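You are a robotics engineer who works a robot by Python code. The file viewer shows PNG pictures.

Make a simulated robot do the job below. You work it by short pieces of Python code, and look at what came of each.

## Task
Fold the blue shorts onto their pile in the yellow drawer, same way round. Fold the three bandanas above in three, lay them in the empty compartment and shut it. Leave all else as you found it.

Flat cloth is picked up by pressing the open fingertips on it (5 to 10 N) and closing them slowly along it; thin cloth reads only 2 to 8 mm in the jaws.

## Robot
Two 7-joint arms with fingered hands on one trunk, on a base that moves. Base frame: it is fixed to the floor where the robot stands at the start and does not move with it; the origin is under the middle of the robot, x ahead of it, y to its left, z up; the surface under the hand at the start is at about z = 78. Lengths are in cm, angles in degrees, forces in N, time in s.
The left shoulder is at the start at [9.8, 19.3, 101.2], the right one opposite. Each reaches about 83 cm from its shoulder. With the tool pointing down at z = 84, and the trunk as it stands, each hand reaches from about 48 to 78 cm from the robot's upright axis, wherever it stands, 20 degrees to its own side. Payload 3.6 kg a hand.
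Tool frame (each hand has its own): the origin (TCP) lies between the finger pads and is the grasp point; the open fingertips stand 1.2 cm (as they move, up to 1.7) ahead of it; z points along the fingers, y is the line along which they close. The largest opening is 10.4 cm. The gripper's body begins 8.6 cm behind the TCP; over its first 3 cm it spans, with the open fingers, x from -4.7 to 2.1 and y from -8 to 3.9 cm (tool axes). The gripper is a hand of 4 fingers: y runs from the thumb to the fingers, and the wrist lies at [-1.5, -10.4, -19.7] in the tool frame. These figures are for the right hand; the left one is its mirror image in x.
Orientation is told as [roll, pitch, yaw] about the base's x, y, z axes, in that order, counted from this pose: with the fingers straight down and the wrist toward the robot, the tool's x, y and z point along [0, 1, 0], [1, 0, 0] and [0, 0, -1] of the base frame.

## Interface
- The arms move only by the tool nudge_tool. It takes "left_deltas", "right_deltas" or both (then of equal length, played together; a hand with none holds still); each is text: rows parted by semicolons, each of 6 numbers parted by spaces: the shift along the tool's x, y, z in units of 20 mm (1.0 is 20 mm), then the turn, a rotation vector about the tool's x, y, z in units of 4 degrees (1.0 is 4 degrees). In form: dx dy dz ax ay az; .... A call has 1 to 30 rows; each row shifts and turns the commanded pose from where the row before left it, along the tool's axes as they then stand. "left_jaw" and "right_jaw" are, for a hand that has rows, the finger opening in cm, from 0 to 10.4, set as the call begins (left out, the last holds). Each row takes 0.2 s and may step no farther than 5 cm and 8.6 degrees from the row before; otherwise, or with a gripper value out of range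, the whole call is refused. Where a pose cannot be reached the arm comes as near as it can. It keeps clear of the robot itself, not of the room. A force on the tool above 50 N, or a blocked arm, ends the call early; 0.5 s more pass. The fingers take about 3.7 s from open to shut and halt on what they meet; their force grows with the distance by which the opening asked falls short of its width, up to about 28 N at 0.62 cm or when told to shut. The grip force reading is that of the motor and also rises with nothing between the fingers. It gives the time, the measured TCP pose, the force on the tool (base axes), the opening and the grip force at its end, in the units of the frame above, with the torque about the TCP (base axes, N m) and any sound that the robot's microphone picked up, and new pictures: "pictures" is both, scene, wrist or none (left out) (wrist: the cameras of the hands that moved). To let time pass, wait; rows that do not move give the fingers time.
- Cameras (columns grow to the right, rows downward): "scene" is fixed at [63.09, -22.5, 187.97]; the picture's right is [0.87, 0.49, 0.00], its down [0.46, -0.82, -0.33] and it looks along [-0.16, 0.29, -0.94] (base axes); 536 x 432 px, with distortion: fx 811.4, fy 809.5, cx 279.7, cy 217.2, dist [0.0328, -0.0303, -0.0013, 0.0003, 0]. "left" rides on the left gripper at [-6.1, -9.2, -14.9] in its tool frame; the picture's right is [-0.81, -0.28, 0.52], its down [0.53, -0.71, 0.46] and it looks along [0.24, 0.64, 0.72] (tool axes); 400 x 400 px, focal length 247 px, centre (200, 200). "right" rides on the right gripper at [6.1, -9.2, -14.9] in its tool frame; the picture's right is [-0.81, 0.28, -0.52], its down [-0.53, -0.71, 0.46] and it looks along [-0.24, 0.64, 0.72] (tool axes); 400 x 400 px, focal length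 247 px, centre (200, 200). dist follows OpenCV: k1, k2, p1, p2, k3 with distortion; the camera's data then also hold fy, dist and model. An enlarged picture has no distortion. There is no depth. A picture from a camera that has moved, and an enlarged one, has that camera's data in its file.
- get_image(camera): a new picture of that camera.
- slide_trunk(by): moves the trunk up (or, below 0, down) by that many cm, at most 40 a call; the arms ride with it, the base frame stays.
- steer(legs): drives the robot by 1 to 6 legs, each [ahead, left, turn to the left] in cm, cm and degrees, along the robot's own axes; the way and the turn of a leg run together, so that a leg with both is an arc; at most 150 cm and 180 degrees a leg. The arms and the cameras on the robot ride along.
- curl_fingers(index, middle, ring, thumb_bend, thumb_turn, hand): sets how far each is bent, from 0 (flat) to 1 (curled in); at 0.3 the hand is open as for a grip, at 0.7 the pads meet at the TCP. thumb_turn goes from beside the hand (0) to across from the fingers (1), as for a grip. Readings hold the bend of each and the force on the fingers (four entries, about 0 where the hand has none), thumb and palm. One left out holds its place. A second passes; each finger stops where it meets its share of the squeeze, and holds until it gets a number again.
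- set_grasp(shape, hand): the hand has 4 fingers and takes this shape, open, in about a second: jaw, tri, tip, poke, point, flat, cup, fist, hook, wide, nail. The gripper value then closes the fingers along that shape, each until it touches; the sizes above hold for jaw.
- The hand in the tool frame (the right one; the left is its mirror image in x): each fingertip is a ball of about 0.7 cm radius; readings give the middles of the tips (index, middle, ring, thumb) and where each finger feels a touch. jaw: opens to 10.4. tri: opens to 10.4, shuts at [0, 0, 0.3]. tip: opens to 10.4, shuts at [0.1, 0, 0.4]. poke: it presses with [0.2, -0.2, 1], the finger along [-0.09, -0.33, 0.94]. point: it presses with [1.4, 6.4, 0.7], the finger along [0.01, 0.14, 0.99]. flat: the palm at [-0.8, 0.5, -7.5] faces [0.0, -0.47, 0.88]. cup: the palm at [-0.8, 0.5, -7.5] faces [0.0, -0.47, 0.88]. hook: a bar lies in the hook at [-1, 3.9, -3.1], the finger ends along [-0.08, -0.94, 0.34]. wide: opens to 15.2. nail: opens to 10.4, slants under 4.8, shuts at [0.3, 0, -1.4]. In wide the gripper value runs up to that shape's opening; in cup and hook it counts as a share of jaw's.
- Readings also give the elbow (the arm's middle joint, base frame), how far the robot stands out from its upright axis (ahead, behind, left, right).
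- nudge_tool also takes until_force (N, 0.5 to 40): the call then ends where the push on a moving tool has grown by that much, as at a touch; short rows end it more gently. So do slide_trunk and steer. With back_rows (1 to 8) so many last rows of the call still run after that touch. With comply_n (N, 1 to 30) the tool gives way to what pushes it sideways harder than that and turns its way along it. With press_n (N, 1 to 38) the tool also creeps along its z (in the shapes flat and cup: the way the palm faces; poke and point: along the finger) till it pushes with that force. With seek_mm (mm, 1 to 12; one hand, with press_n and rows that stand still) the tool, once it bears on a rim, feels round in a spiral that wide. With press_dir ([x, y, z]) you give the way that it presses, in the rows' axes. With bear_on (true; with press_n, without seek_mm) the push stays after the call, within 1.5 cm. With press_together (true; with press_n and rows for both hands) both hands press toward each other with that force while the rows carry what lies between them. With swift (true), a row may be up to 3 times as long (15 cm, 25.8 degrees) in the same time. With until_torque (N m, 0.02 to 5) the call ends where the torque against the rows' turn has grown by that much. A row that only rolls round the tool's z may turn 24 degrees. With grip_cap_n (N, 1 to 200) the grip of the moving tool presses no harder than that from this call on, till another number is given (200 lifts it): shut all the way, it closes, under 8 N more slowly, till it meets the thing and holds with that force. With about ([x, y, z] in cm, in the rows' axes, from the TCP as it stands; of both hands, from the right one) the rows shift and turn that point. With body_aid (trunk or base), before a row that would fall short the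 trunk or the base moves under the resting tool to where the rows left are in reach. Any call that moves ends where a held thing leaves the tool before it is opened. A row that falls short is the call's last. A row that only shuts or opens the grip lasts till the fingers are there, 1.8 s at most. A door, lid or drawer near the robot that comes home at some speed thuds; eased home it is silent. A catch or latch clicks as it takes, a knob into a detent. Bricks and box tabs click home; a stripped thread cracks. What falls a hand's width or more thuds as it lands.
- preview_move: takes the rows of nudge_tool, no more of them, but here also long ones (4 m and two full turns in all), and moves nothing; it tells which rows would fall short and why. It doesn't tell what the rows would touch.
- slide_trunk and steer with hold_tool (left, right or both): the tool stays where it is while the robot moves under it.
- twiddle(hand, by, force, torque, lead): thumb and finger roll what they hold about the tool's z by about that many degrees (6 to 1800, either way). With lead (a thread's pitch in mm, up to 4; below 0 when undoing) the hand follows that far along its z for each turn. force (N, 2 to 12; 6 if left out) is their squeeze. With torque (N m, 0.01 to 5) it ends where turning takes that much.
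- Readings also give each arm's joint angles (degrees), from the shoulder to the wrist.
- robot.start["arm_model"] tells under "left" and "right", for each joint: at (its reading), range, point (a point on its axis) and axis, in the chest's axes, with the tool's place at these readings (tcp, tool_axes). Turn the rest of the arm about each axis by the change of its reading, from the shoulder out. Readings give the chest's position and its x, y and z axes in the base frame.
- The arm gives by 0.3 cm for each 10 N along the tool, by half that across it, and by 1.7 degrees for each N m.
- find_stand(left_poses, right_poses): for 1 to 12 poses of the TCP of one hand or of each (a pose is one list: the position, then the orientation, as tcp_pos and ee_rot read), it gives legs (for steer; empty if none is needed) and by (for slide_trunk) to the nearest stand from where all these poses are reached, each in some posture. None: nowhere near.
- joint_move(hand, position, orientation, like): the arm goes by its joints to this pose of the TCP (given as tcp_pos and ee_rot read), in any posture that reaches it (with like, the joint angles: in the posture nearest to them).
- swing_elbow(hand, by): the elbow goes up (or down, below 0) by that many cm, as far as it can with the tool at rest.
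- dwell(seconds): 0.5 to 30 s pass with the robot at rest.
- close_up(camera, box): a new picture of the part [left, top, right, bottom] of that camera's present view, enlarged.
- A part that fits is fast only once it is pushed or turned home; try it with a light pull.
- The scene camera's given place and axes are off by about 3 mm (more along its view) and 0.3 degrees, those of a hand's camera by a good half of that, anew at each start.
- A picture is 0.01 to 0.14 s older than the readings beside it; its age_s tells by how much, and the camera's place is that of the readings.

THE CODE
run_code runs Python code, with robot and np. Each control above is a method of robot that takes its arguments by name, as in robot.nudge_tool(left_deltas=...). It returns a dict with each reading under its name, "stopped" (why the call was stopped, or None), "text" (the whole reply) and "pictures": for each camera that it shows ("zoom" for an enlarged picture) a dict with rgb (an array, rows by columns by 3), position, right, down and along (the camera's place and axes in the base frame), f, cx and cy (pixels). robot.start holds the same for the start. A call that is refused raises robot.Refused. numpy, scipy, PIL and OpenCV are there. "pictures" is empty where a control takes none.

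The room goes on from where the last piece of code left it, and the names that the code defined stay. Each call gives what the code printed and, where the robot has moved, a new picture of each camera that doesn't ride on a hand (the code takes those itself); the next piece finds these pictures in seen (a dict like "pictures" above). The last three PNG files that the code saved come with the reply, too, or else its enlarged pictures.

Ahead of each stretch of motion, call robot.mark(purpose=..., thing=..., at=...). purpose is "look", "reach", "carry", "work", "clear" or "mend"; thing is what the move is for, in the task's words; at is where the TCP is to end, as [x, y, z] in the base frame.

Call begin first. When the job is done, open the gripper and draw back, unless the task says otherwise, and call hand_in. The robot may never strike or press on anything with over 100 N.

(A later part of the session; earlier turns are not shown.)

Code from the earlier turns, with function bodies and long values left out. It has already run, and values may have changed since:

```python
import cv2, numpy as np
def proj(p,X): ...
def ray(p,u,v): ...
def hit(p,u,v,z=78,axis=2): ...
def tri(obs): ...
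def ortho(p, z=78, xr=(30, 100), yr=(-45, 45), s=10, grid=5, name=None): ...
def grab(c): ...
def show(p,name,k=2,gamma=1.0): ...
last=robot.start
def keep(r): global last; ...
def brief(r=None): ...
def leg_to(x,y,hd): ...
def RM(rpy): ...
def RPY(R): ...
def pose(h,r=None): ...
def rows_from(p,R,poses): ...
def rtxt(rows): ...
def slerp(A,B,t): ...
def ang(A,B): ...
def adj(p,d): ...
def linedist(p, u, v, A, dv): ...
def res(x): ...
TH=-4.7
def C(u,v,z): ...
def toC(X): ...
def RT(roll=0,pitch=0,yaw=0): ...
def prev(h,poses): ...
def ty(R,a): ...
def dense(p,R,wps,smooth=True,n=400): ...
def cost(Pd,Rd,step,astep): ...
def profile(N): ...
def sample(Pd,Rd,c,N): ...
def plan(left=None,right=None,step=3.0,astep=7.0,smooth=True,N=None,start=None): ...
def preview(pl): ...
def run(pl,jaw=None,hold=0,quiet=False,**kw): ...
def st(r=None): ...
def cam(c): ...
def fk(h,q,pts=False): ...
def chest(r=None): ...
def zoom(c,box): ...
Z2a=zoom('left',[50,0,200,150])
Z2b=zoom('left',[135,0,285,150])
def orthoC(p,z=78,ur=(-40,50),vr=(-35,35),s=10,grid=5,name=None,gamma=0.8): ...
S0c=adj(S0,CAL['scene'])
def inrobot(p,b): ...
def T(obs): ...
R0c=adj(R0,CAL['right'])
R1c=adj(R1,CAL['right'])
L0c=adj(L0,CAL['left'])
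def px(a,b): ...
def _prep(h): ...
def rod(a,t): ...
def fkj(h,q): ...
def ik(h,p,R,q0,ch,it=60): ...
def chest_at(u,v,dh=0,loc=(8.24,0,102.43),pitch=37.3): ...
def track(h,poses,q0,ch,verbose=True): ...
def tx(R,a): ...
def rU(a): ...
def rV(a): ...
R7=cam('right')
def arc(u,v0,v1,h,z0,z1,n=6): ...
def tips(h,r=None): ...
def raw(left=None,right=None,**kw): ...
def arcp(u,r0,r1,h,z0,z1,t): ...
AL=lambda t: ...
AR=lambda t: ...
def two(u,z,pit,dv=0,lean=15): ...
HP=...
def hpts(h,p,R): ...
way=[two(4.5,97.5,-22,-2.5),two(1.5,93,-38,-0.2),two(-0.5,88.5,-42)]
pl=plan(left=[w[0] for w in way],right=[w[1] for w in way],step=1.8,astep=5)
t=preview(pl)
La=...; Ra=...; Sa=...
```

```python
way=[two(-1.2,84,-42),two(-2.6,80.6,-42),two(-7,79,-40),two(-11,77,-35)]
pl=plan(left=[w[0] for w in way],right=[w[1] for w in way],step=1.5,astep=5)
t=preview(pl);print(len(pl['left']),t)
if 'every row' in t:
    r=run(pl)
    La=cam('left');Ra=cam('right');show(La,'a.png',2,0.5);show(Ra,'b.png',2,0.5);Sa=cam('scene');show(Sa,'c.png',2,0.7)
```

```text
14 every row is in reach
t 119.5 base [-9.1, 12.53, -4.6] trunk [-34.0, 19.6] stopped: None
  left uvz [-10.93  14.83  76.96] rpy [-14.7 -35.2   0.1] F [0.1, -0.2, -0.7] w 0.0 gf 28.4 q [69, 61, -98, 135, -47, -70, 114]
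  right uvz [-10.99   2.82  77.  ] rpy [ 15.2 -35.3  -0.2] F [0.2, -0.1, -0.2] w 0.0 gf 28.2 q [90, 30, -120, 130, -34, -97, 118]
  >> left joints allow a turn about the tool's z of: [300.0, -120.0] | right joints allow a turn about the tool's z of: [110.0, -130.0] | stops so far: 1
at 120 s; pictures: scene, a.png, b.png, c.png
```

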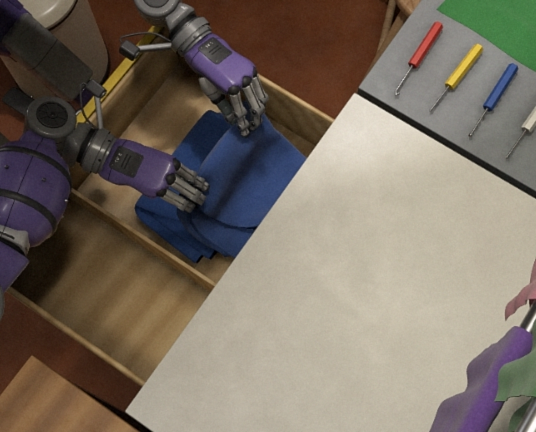

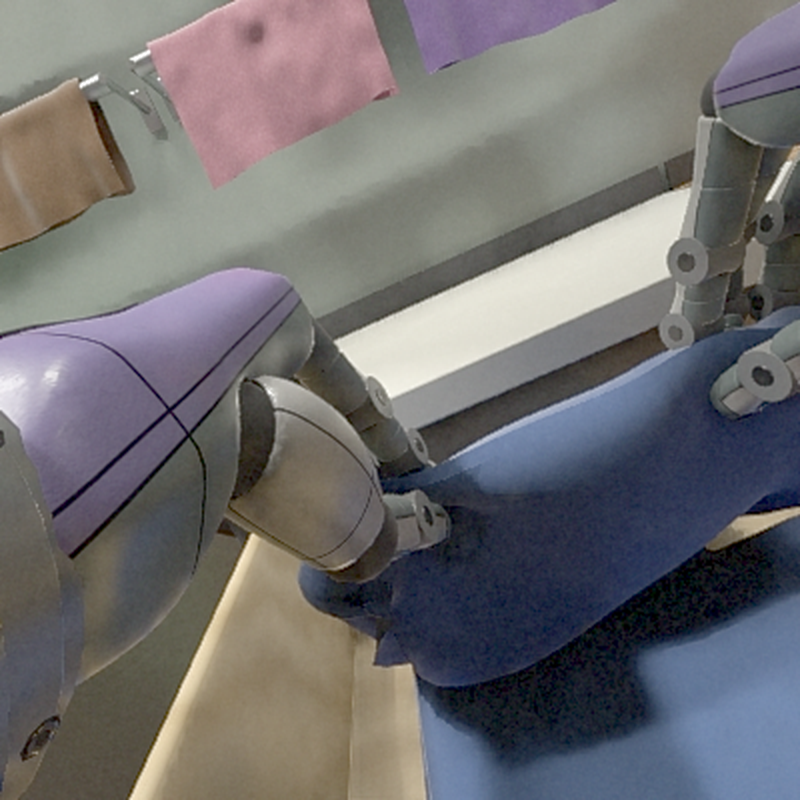

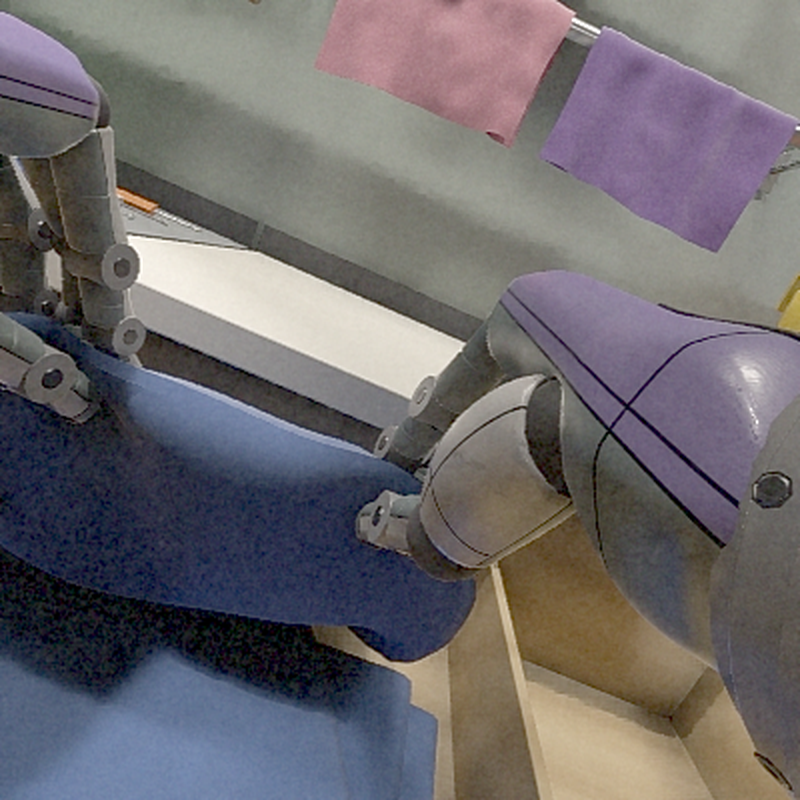

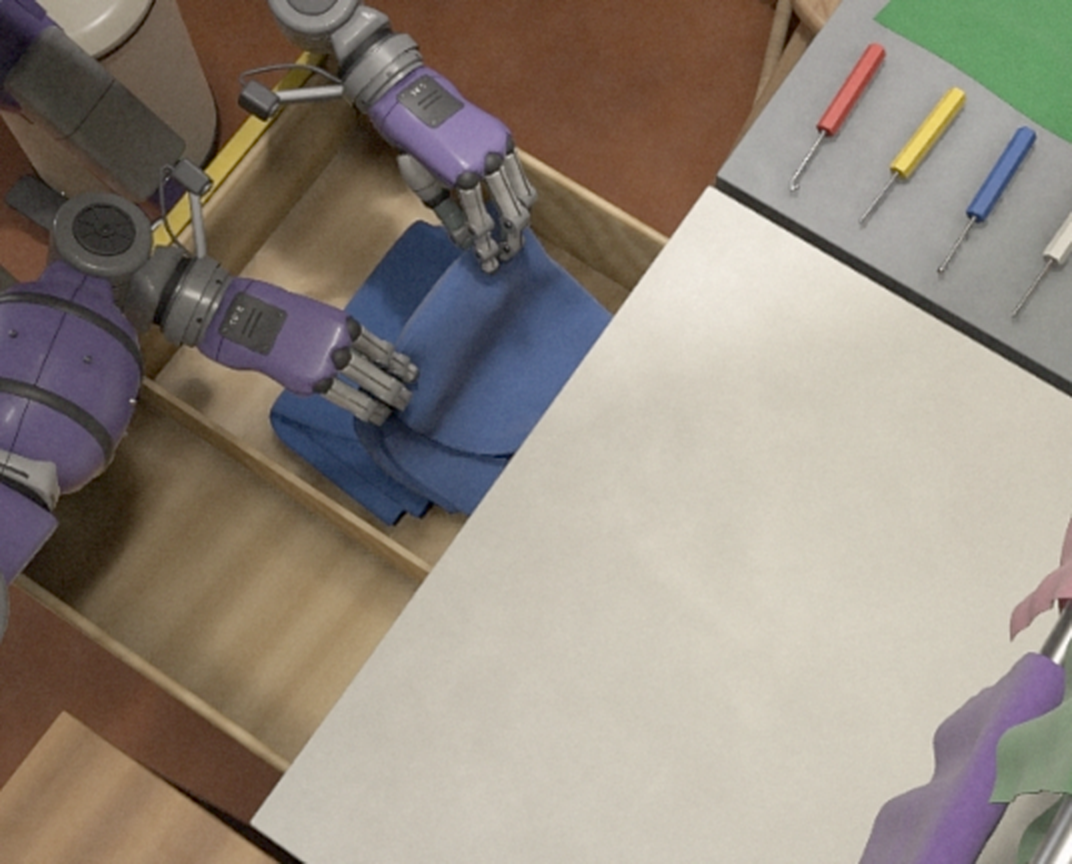

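```python
way=[two(-15,74.2,-29),two(-17.7,71,-24),two(-19,68.2,-21)]
pl=plan(left=[w[0] for w in way],right=[w[1] for w in way],step=1.5,astep=5)
t=preview(pl);print(len(pl['left']),t)
if 'every row' in t:
    r=run(pl,until_force=8)
    La=cam('left');Ra=cam('right');show(La,'a.png',2,0.5);show(Ra,'b.png',2,0.5);Sa=cam('scene');show(zoom('scene',[110,80,330,280]),'c.png',2,0.6)
```

```text
11 every row is in reach
t 125.3 base [-9.11, 12.53, -4.6] trunk [-34.1, 19.6] stopped: stopped in row 11 (left hand): the force on the tool changed by as much as was asked; the commanded pose now lies on the row's line, as far along as the tool got
  left uvz [-18.9   14.76  68.81] rpy [-15.4 -21.5   0. ] F [0.2, 0.2, 4.0] w 0.0 gf 28.0 q [61, 59, -103, 132, -46, -69, 118]
  right uvz [-18.92   2.75  68.6 ] rpy [ 14.8 -21.1   0.1] F [0.7, 0.8, 2.7] w 0.0 gf 28.2 q [78, 30, -121, 126, -32, -94, 120]
  >> left joints allow a turn about the tool's z of: [300.0, -110.0] | right joints allow a turn about the tool's z of: [100.0, -130.0] | stops so far: 1 | stopped in row 11 (left hand): the force on the tool changed by as much as was asked; the commanded pose now lies on the row's line, as far along as the tool got
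at 125 s; pictures: scene, a.png, b.png, c.png
```

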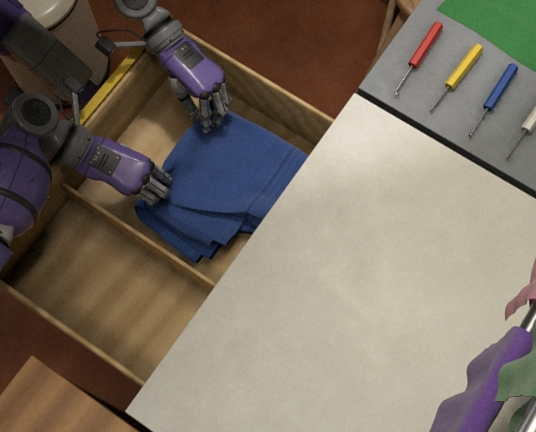

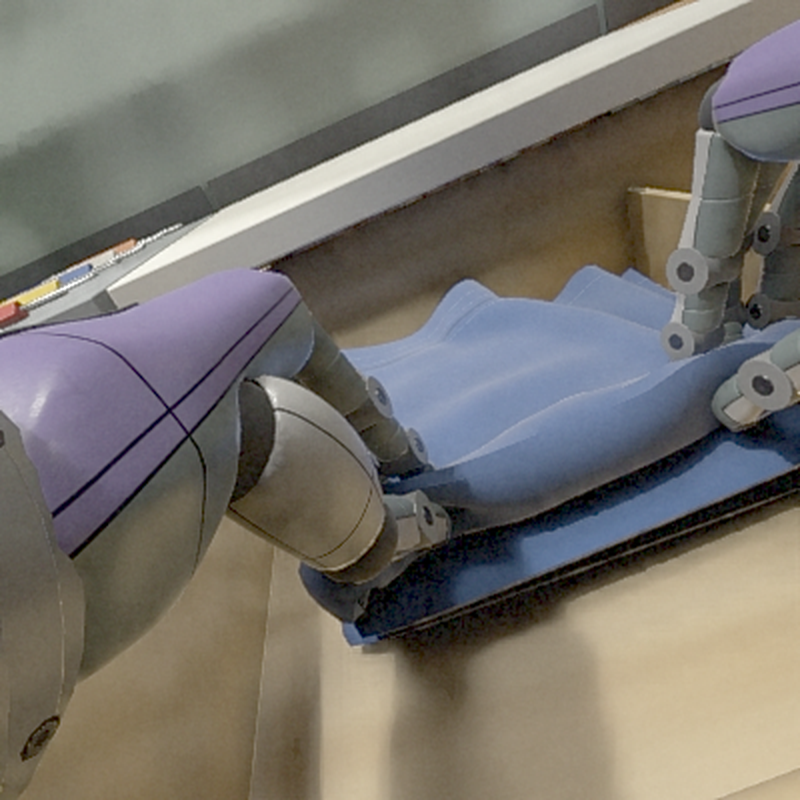

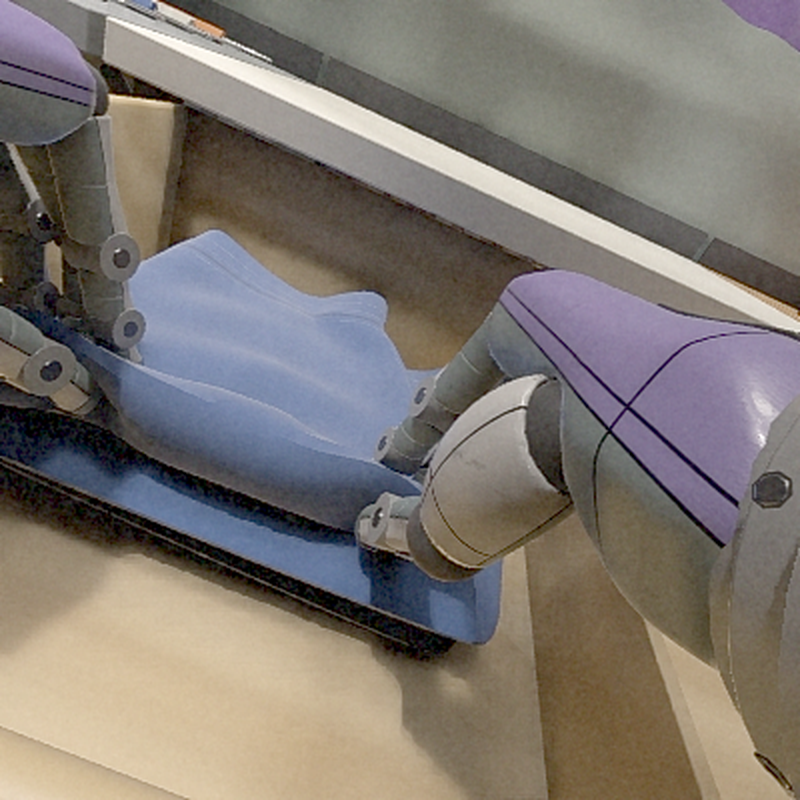

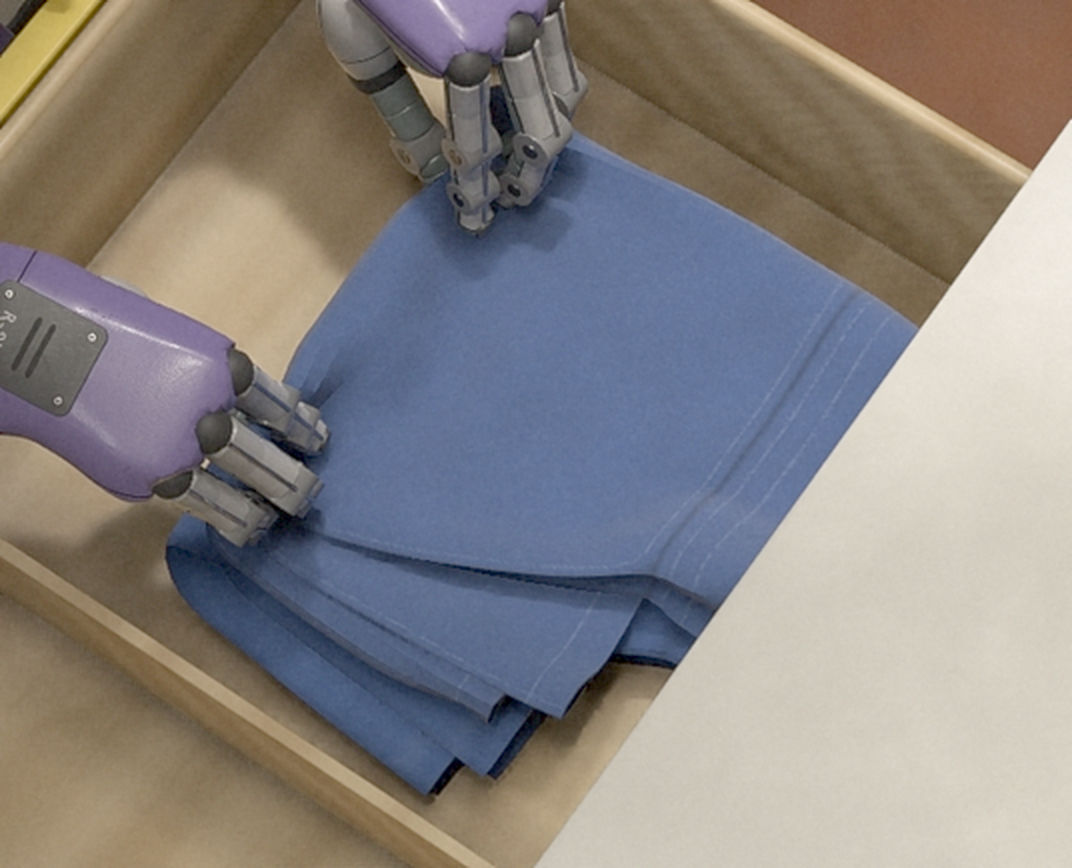

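```python
robot.mark(purpose='clear',thing='blue shorts',at=C(-10,15,82).round(1).tolist())
way=[two(-18.95,69.0,-21),two(-19.1,69.2,-21),two(-19.3,69.3,-21),two(-19.5,69.5,-21),two(-19.7,69.6,-20.5),two(-19.9,69.8,-20),two(-20,70.3,-20),two(-20,71.5,-21),two(-19.5,73,-24),two(-18,74.8,-29),two(-15.5,77,-35),two(-12.5,79.5,-41),two(-10,81.5,-46),two(-8.8,82.5,-48)]
pl={'left':[w[0] for w in way],'right':[w[1] for w in way]}
t=preview(pl);print(t)
if 'every row' in t:
    r=run(pl,jaw={'left':4.5,'right':4.5})
    La=cam('left');Ra=cam('right');show(La,'a.png',2,0.5);show(Ra,'b.png',2,0.5);Sa=cam('scene');show(zoom('scene',[110,80,330,280]),'c.png',2,0.6)
```

```text
every row is in reach
t 128.8 base [-9.11, 12.53, -4.6] trunk [-34.1, 19.6] stopped: None
  left uvz [-8.64 14.78 82.42] rpy [-15.  -47.9  -0.1] F [-0.1, 0.2, -0.2] w 4.64 gf 0.1 q [69, 61, -96, 136, -58, -72, 114]
  right uvz [-8.8  2.9 82.4] rpy [ 14.7 -48.    0.4] F [0.0, -0.1, -0.1] w 4.68 gf 0.0 q [84, 34, -111, 130, -48, -94, 107]
  >> left joints allow a turn about the tool's z of: [100.0, -130.0] | right joints allow a turn about the tool's z of: [120.0, -210.0] | stops so far: 1
at 129 s; pictures: scene, a.png, b.png, c.png
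```

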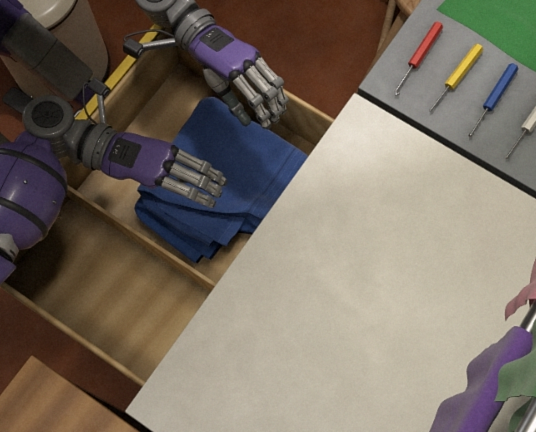

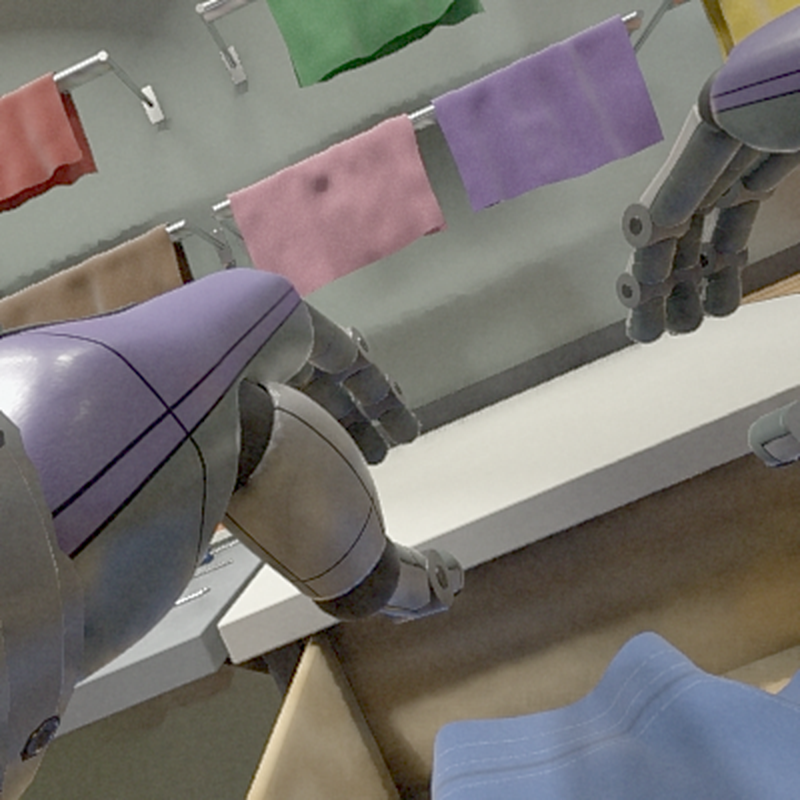

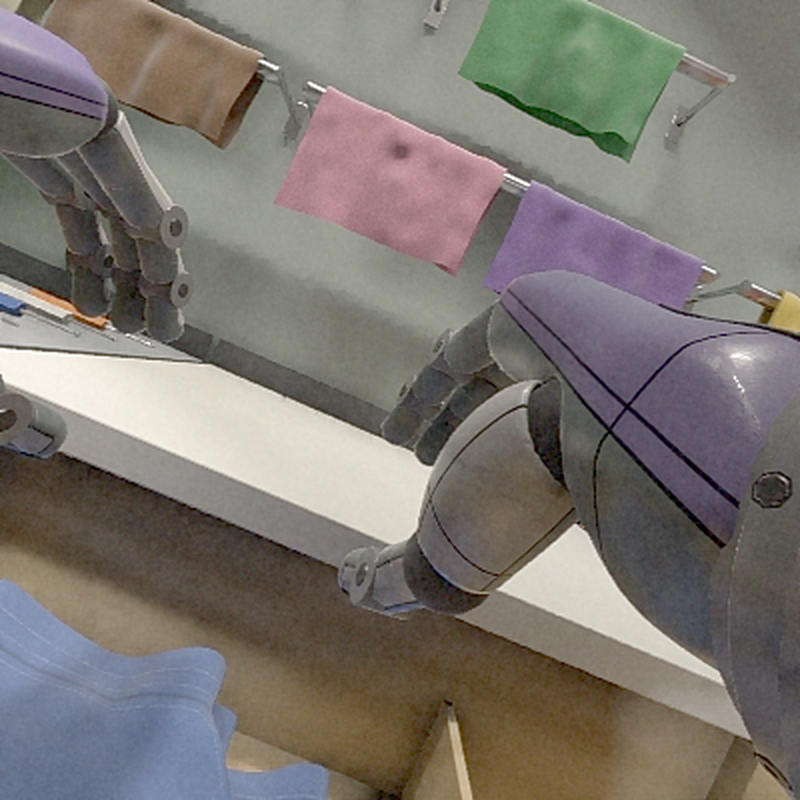

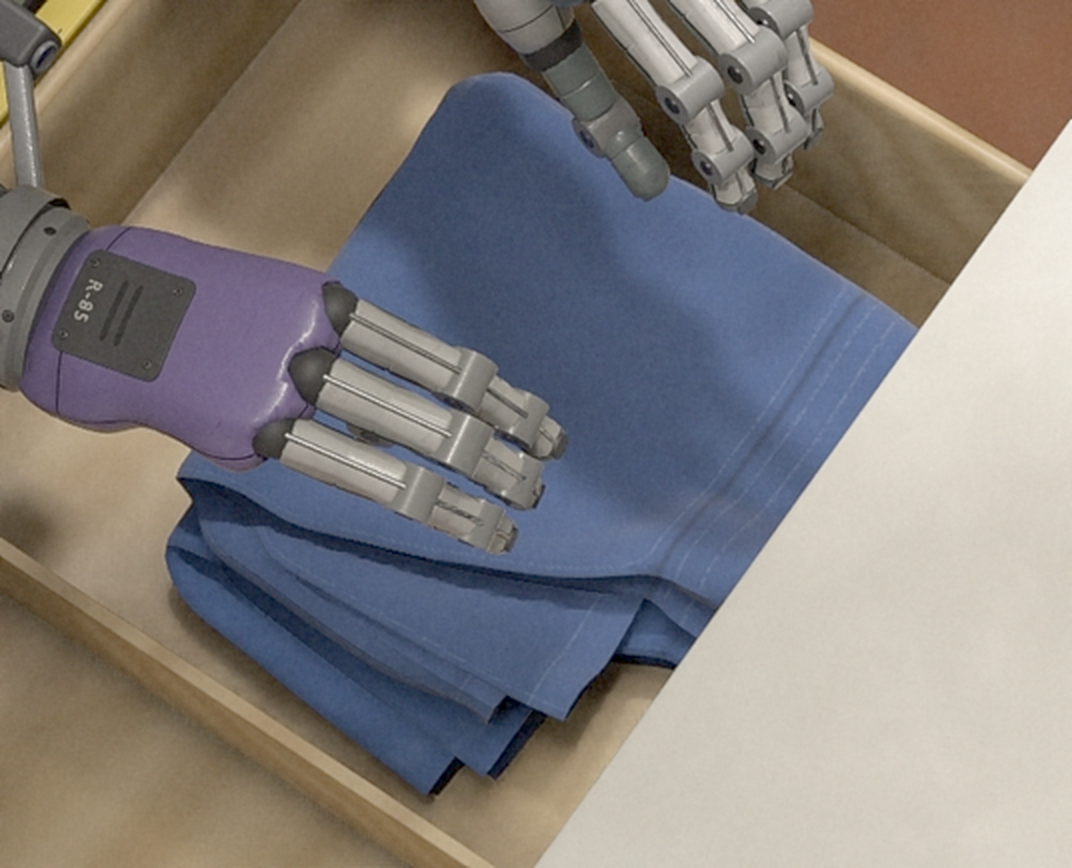

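```python
print('shorts fold R top',toC(hit(zoom('scene',[110,80,330,280]),178/2,478/2,70)).round(1))
print('waist bump',T([(La,650/2,632/2),(Ra,205/2,648/2)]))
print('green BL',T([(La,300/2,88/2),(Ra,458/2,73/2)]),'pink TL',T([(La,226/2,196/2),(Ra,329/2,86/2)]),'pink TR',T([(La,407/2,114/2),(Ra,508/2,168/2)]),'purple TL',T([(La,432/2,99/2),(Ra,531/2,183/2)]),'purple TR',T([(La,619/2,15/2),(Ra,703/2,260/2)]))
print('rail mid',T([(La,422/2,116/2),(Ra,516/2,183/2)]))
print('purple BL',T([(La,476/2,210/2),(Ra,485/2,284/2)]))
print('head front',[toC(hit(S0c,312/2,60/2,z)).round(0) for z in (110,120,130)])
qL=last['left_joint angles'];qR=last['right_joint angles']
for st_,pit in (((-42,-9),-112),):
  ch=chest_at(*st_)
  for yw in (0,12):
    print(st_,pit,yw)
    seq=[(8,92,-70),(20,100,-100),(32,102.5,pit),(32,104.5,pit),(26,106,-90),(20,107,-60),(17,107,-45)]
    _=track('left',[(C(u,-3.5,z),RT(0,p_,-yw)) for u,z,p_ in seq],qL,ch);_=track('right',[(C(u,-22.5,z),RT(0,p_,yw)) for u,z,p_ in seq],qR,ch)
```

```text
shorts fold R top [-20.6  -0.9  70. ]
waist bump (array([-4.9,  7.6, 71.7]), [0.04, 0.04])
green BL (array([ 32.7,  11.6, 122.6]), [0.15, 0.15]) pink TL (array([ 32.9,  24.9, 115. ]), [0.14, 0.14]) pink TR (array([ 30. ,   1.9, 113.6]), [0.02, 0.02]) purple TL (array([ 29.3,  -1.2, 113.2]), [0.33, 0.33]) purple TR (array([ 28. , -22.2, 112.6]), [0.07, 0.07])
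rail mid (array([ 30.7,   0.3, 112.9]), [0.1, 0.1])
purple BL (array([ 30.6,  -1.2, 100.8]), [0.04, 0.04])
head front [array([-16.,   7., 110.]), array([-11.,   2., 120.]), array([ -6.,  -2., 130.])]
(-42, -9) -112 0
   left [ 8. -4. 92.] q [80, 35, -77, 142, -56, -90, 71] err 0.0 0.0 elb [-13.  26.  82.] wr [-14.  -2.  89.]
   left [ 20.  -4. 100.] q [90, 32, -74, 109, -78, -73, 100] err 0.0 0.0 elb [-9. 24. 85.] wr [ 2. -2. 86.]
   left [ 32.  -3. 102.] q [102, 17, -75, 65, -92, -73, 131] err 0.0 0.0 elb [-4. 17. 89.] wr [18. -2. 85.]
   left [ 32.  -3. 104.] q [103, 18, -74, 68, -91, -71, 129] err 0.0 0.0 elb [-4. 17. 89.] wr [18. -2. 87.]
   left [ 26.  -3. 106.] q [98, 29, -64, 106, -56, -63, 89] err 0.0 0.0 elb [-7. 23. 88.] wr [ 6. -2. 96.]
   left [ 20.  -4. 107.] q [107, 28, -54, 125, -7, -88, 59] err 0.0 0.0 elb [-5. 23. 93.] wr [ -2.  -2. 108.]
   left [ 17.  -4. 107.] q [116, 26, -51, 125, 13, -102, 57] err 0.0 0.0 elb [-3. 22. 97.] wr [ -4.  -2. 114.]
   right [  8. -23.  92.] q [100, 57, -97, 144, -50, -94, 92] err 2.5 4.2 elb [-15. -53.  92.] wr [-12. -24.  88.]
   right [ 20. -22. 100.] q [106, 47, -92, 113, -71, -83, 113] err 0.0 0.0 elb [-11. -49.  93.] wr [  2. -24.  86.]
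   right [ 32. -22. 102.] q [110, 29, -90, 70, -81, -80, 138] err 0.0 0.0 elb [ -5. -41.  92.] wr [ 18. -24.  85.]
   right [ 32. -22. 104.] q [111, 30, -88, 73, -81, -78, 136] err 0.0 0.0 elb [ -5. -41.  93.] wr [ 18. -24.  87.]
   right [ 26. -22. 106.] q [113, 46, -82, 110, -50, -69, 106] err 0.0 0.0 elb [ -9. -49.  96.] wr [  6. -24.  96.]
   right [ 20. -22. 107.] q [127, 52, -75, 130, 4, -78, 80] err 0.0 0.0 elb [-11. -51. 102.] wr [ -2. -24. 108.]
   right [ 17. -22. 107.] q [134, 51, -71, 130, 30, -85, 73] err 0.0 0.0 elb [-11. -51. 105.] wr [ -4. -24. 114.]
(-42, -9) -112 12
   left [ 8. -4. 92.] q [87, 48, -83, 144, -50, -79, 85] err 0.6 0.9 elb [-14.  31.  87.] wr [-13.   3.  89.]
   left [ 20.  -4. 100.] q [94, 38, -77, 110, -79, -67, 116] err 0.0 0.0 elb [-10.  27.  87.] wr [ 3.  2. 86.]
   left [ 32.  -3. 102.] q [104, 21, -78, 65, -94, -70, 146] err 0.0 0.0 elb [-4. 19. 90.] wr [18.  1. 85.]
   left [ 32.  -3. 104.] q [105, 22, -78, 68, -93, -68, 145] err 0.0 0.0 elb [-4. 19. 91.] wr [18.  1. 87.]
   left [ 26.  -3. 106.] q [103, 37, -70, 107, -55, -55, 105] err 0.0 0.0 elb [-7. 27. 91.] wr [ 7.  2. 96.]
   left [ 20.  -4. 107.] q [120, 43, -68, 127, 4, -70, 75] err 0.0 0.0 elb [-8. 30. 99.] wr [ -1.   3. 108.]
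   left [ 17.  -4. 107.] q [129, 42, -65, 127, 29, -80, 68] err 0.0 0.0 elb [ -7.  29. 103.] wr [ -4.   2. 114.]
   right [  8. -23.  92.] q [110, 68, -107, 144, -53, -77, 107] err 2.5 3.6 elb [-19. -56.  96.] wr [-12. -29.  88.]
   right [ 20. -22. 100.] q [112, 52, -100, 112, -74, -78, 130] err 0.0 0.0 elb [-12. -51.  95.] wr [  3. -28.  86.]
   right [ 32. -22. 102.] q [113, 31, -95, 69, -84, -78, 154] err 0.0 0.0 elb [ -5. -42.  94.] wr [ 18. -27.  85.]
   right [ 32. -22. 104.] q [113, 32, -93, 71, -84, -76, 152] err 0.0 0.0 elb [ -5. -43.  94.] wr [ 18. -27.  87.]
   right [ 26. -22. 106.] q [119, 51, -89, 109, -55, -59, 124] err 0.0 0.0 elb [-11. -51.  98.] wr [  7. -28.  96.]
   right [ 20. -22. 107.] q [140, 61, -91, 129, 6, -56, 90] err 0.0 0.0 elb [-15. -54. 105.] wr [ -2. -29. 108.]
   right [ 17. -22. 107.] q [143, 61, -82, 129, 36, -62, 72] err 0.0 0.0 elb [-15. -54. 107.] wr [ -4. -28. 114.]
at 129 s; pictures: 224_zoom.png
```

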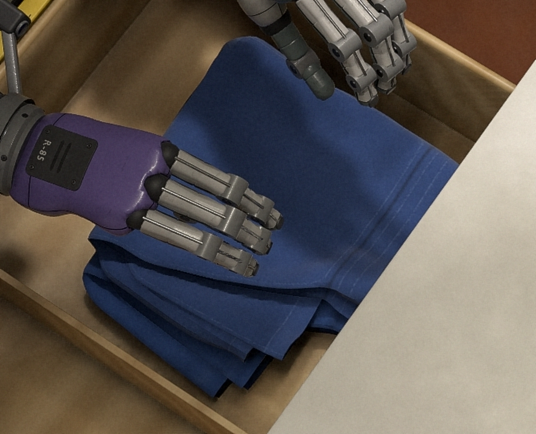

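```python
robot.mark(purpose='reach',thing='purple bandana',at=C(32,-3.5,104).round(1).tolist())
pl=plan(left=[(C(0,12,89),RT(-6,-70,0)),(C(10,8.5,99.5),RT(0,-100,0))],right=[(C(0,-3,89),RT(6,-70,0)),(C(10,-10.5,99.5),RT(0,-100,0))],step=3)
t=preview(pl);print(t)
if 'every row' in t:
    r=run(pl,jaw={'left':6,'right':6})
    r=keep(robot.slide_trunk(by=-10,hold_tool='both'));st()
    print(toC(np.array(r['left_elbow'])).round(),toC(np.array(r['right_elbow'])).round())
    La=cam('left');Ra=cam('right');show(La,'a.png',2,0.6);show(Ra,'b.png',2,0.6)
```

```text
every row is in reach
t 131.7 base [-9.11, 12.53, -4.6] trunk [-34.1, 19.6] stopped: None
  left uvz [ 9.94  8.45 99.44] rpy [ 179.6  -79.9 -179.6] F [-0.1, -0.3, 0.0] w 5.73 gf 0.1 q [84, 28, -85, 92, -85, -83, 116]
  right uvz [  9.95 -10.69  99.5 ] rpy [-179.4  -79.9  179.2] F [0.6, -0.1, -0.2] w 5.73 gf 0.1 q [99, 39, -106, 96, -75, -94, 126]
  >> left joints allow a turn about the tool's z of: [270.0, -140.0] | right joints allow a turn about the tool's z of: [180.0, -270.0] | stops so far: 1
t 133.9 base [-9.11, 12.53, -4.6] trunk [-24.1, 29.6] stopped: None
  left uvz [ 9.96  8.46 99.5 ] rpy [ 179.3  -79.9 -179.4] F [-0.1, -0.4, -0.1] w 5.73 gf 0.1 q [95, 33, -80, 108, -76, -78, 102]
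  right uvz [  9.98 -10.62  99.5 ] rpy [-179.8  -80.   179.5] F [0.3, -0.1, 0.3] w 5.73 gf 0.0 q [112, 46, -101, 112, -69, -89, 115]
[-19.  37.  87.] [-20. -37.  95.]
at 134 s; pictures: scene, a.png, b.png
```

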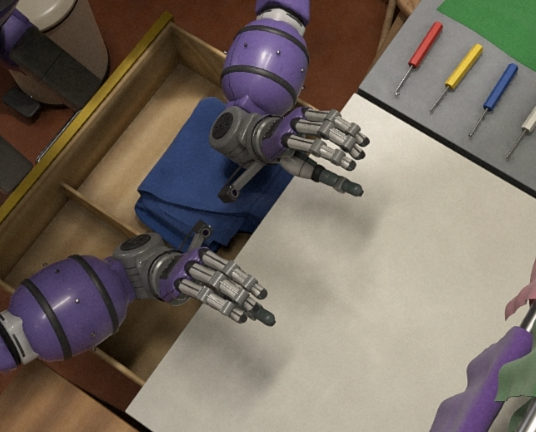

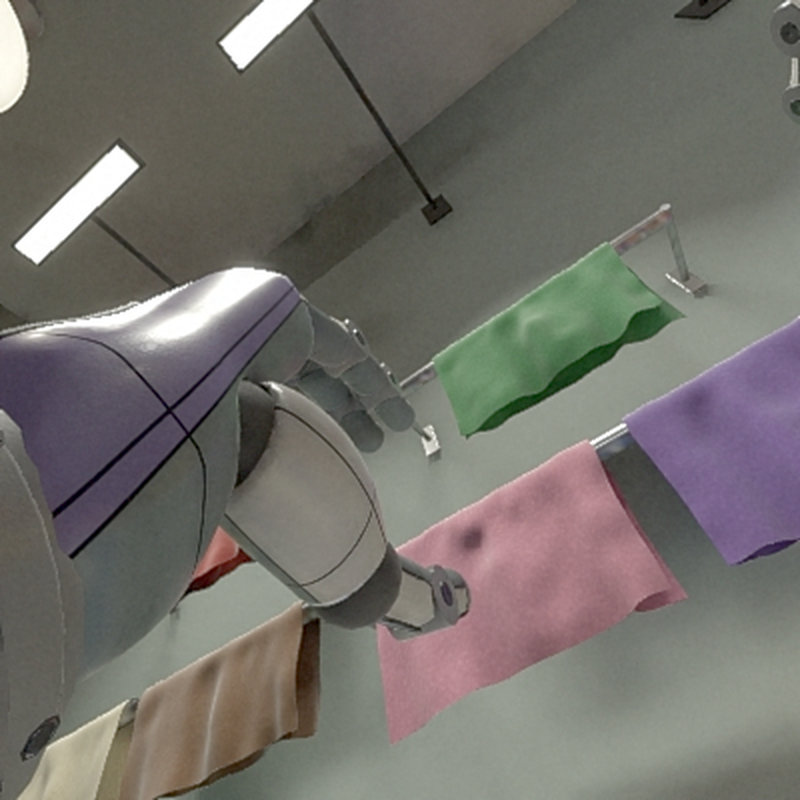

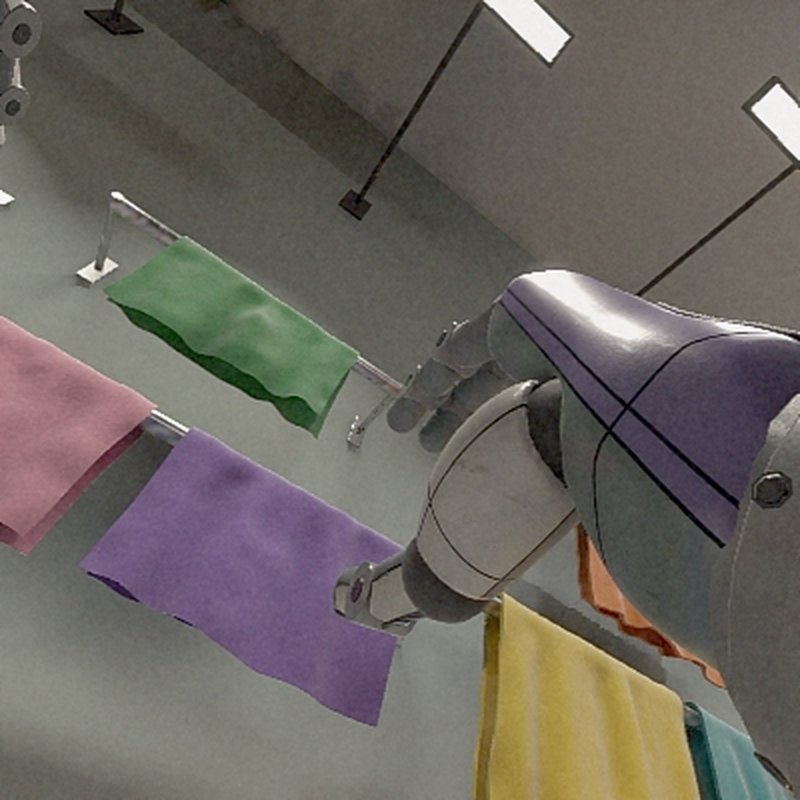

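```python
Lb,Rb=La,Ra
b=C(-42,-9,0)
r=keep(robot.steer(legs=[leg_to(b[0],b[1],TH)]));st();print(toC(np.array(r['chest position'])).round(1))
La=cam('left');Ra=cam('right');show(La,'a.png',2,0.6);show(Ra,'b.png',2,0.6)
```

```text
t 135.7 base [-0.52, 0.31, -4.6] trunk [-24.1, 29.5] stopped: None
  left uvz [19.89 -3.75 99.46] rpy [ 179.6  -79.9 -179.8] F [-0.1, -0.2, 0.1] w 5.73 gf 0.1 q [95, 33, -80, 108, -77, -78, 102]
  right uvz [ 19.85 -22.81  99.47] rpy [-179.5  -80.   179.1] F [0.9, 0.0, 0.1] w 5.73 gf 0.1 q [112, 46, -101, 112, -69, -89, 116]
[-34.1  -9.  102.6]
at 136 s; pictures: scene, a.png, b.png
```

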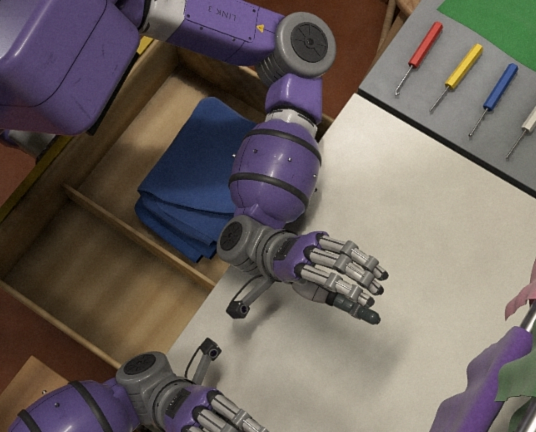

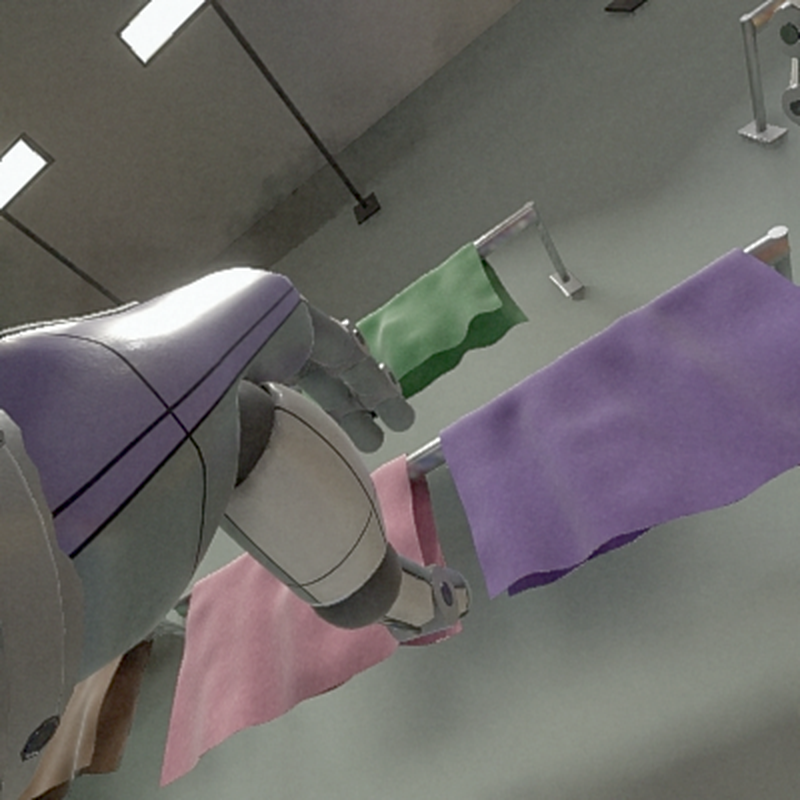

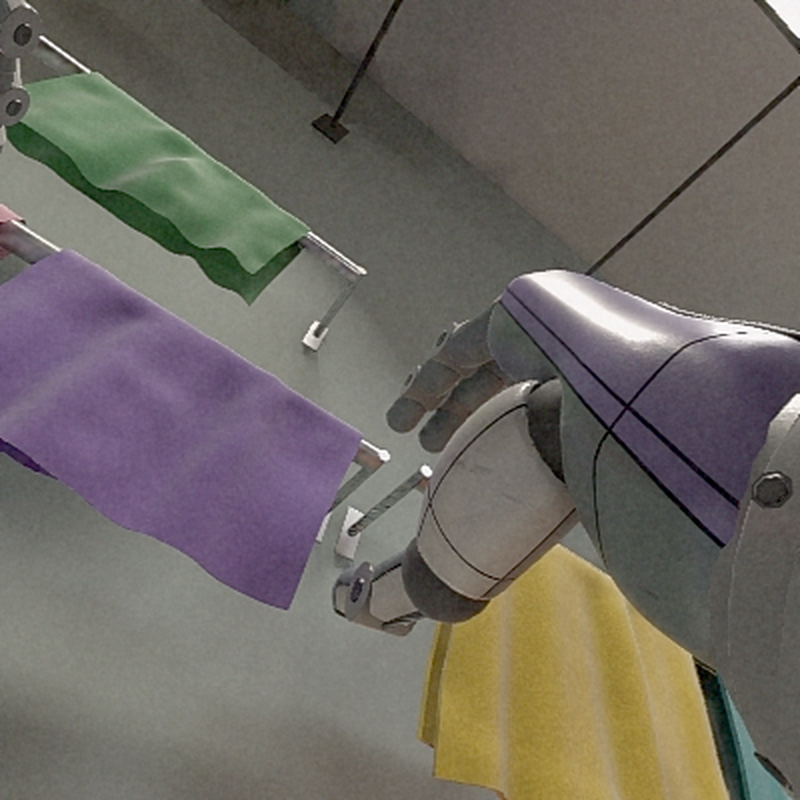

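```python
def T2(*o): return T([(p,a/2,b/2) for p,a,b in o])
print('BL front',T2((La,492,599),(Lb,729,564),(Rb,81,567),(Z2b,220,611)))
print('BL back',T2((La,510,596),(Z2b,233,615)),T2((La,510,596),(Rb,100,577)))
print('BR front',T2((Ra,289,609),(Rb,377,726),(R0c,550,272),(R1c,580,175),(Z2b,693,400)))
print('TL',T2((La,440,434),(Lb,623,419),(Rb,191,428),(Ra,65,250)))
print('TR',T2((La,739,248),(Ra,362,439),(Z2b,562,127)))
print('rod end',T2((La,779,233),(Ra,384,455),(Z2b,613,118)))
print('pink BL',T2((La,160,788),(Lb,391,744)),'pink BR front',T2((Lb,655,590),(Rb,0,521),(Z2a,592,648)),'pink BR back',T2((Lb,687,599),(Rb,26,555),(Z2a,622,660)))
print('green BR front',T2((La,501,308),(Ra,249,274),(Z2a,663,120)),'back',T2((La,528,321),(Ra,250,306),(Z2a,705,159),(Rb,318,438)))
print('green BL',T2((Lb,461,432),(Rb,106,290),(Z2a,265,357)),'TL',T2((Lb,432,357),(Rb,186,236),(Z2a,176,130),(Ra,93,71)))
a=zoom('left',[225,235,345,355]);show(a,'a.png',2,0.6);b=zoom('right',[60,220,180,340]);show(b,'b.png',2,0.6)
```

```text
BL front (array([ 32.7,  -1.4, 101.2]), [0.15, 0.02, 0.06, 0.11])
BL back (array([ 34.6,  -1.9, 101.7]), [0.07, 0.07]) (array([ 32.6,  -2.6, 100.9]), [0.24, 0.24])
BR front (array([ 32.4, -24.2,  99.9]), [0.01, 0.05, 0.12, 0.07, 0.19])
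TL (array([ 32.5,  -1.8, 114.3]), [0.13, 0.24, 0.15, 0.22])
TR (array([ 33.1, -25.4, 114.9]), [0.22, 0.31, 0.24])
rod end (array([ 32.5, -27.2, 113.7]), [0.16, 0.16, 0.16])
pink BL (array([32.7, 25.2, 99.8]), [0.04, 0.04]) pink BR front (array([ 30.2,   3. , 100.5]), [0.25, 0.41, 0.65]) pink BR back (array([ 34.2,   1.8, 101. ]), [0.11, 0.05, 0.07])
green BR front (array([ 32.7, -10.9, 123.8]), [0.03, 0.19, 0.19]) back (array([ 35. , -12.2, 123. ]), [0.01, 0.11, 0.1, 0.08])
green BL (array([ 31.9,  11.2, 122.3]), [0.18, 0.12, 0.12]) TL (array([ 32.2,  11. , 135.9]), [0.26, 0.05, 0.22, 0.44])
at 136 s; pictures: a.png, b.png
```

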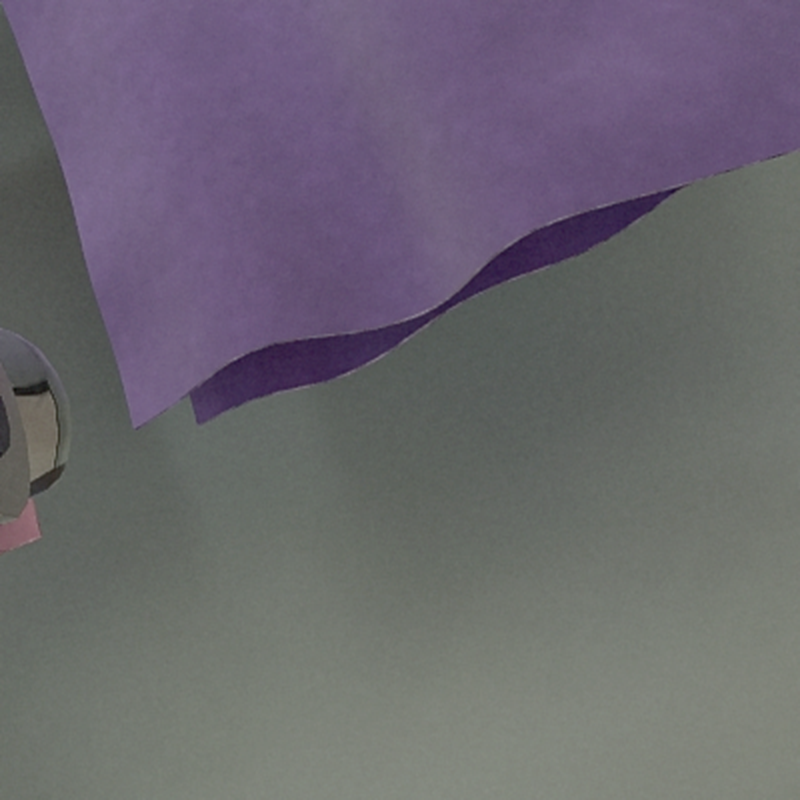

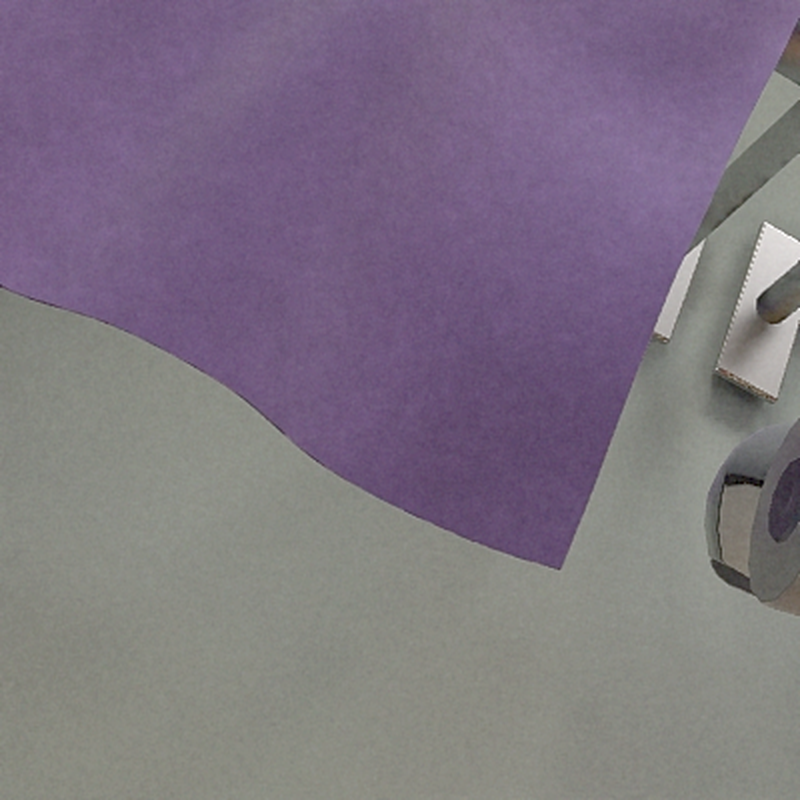

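```python
Rg=RT(0,-110,0)
def tcp_for_thumb(u,v,z,R,w=5.8): return C(u,v,z)-R@np.array([0,-(w/2+0.85),0.25])
def hem_way(v,hem,R,ug=33.45): return [tcp_for_thumb(29.5,v,hem-1.6,R),tcp_for_thumb(ug,v,hem-1.5,R)]
wl=hem_way(-3.5,101.1,Rg);wr=hem_way(-22.3,99.95,Rg)
pl=plan(left=[(q,Rg) for q in wl],right=[(q,Rg) for q in wr],step=1.8)
t=preview(pl);print(len(pl['left']),t)
def arm_low(h,r=None):
    r=r or last;cp,cR=chest(r);pp,RR,P,A=fkj(h,r[h+'_joint angles']);return toC(cp+cR@P[3]).round(1),toC(cp+cR@P[5]).round(1)
print(arm_low('left'),arm_low('right'))
if 'every row' in t:
    r=run(pl);print(tips('left'),tips('right'),arm_low('left'),arm_low('right'))
    a=zoom('left',[150,180,330,360]);show(a,'a.png',2,0.6);b=zoom('right',[70,180,250,360]);show(b,'b.png',2,0.6)
```

```text
10 every row is in reach
(array([-8.7, 24.6, 86.8]), array([ 2.3, -2.2, 85.7])) (array([ -9.9, -48.9,  94.7]), array([  2.2, -24.2,  85.8]))
t 138.3 base [-0.49, 0.27, -4.6] trunk [-24.1, 29.5] stopped: None
  left uvz [ 31.93  -3.58 103.07] rpy [179.8 -69.8 180. ] F [-0.3, -0.3, 0.1] w 5.73 gf 0.0 q [105, 19, -79, 68, -86, -74, 130]
  right uvz [ 32.02 -22.38 101.89] rpy [-179.7  -70.   179.7] F [0.3, 0.0, -0.1] w 5.73 gf 0.1 q [114, 29, -98, 71, -75, -83, 138]
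  >> left joints allow a turn about the tool's z of: [150.0, -130.0] | right joints allow a turn about the tool's z of: [200.0, -150.0] | stops so far: 1
[[ 31.06  -4.16 106.77]
 [ 30.99  -2.54 106.62]
 [ 30.67  -0.92 106.53]
 [ 33.48  -3.55  99.68]] [[ 31.19 -21.72 105.42]
 [ 31.01 -23.43 105.51]
 [ 30.71 -25.18 105.42]
 [ 33.63 -22.39  98.54]] (array([-4. , 17.4, 90.2]), array([17. , -2. , 86.5])) (array([ -4.7, -40.9,  94.2]), array([ 17.1, -23.9,  85.3]))
at 138 s; pictures: scene, a.png, b.png
```

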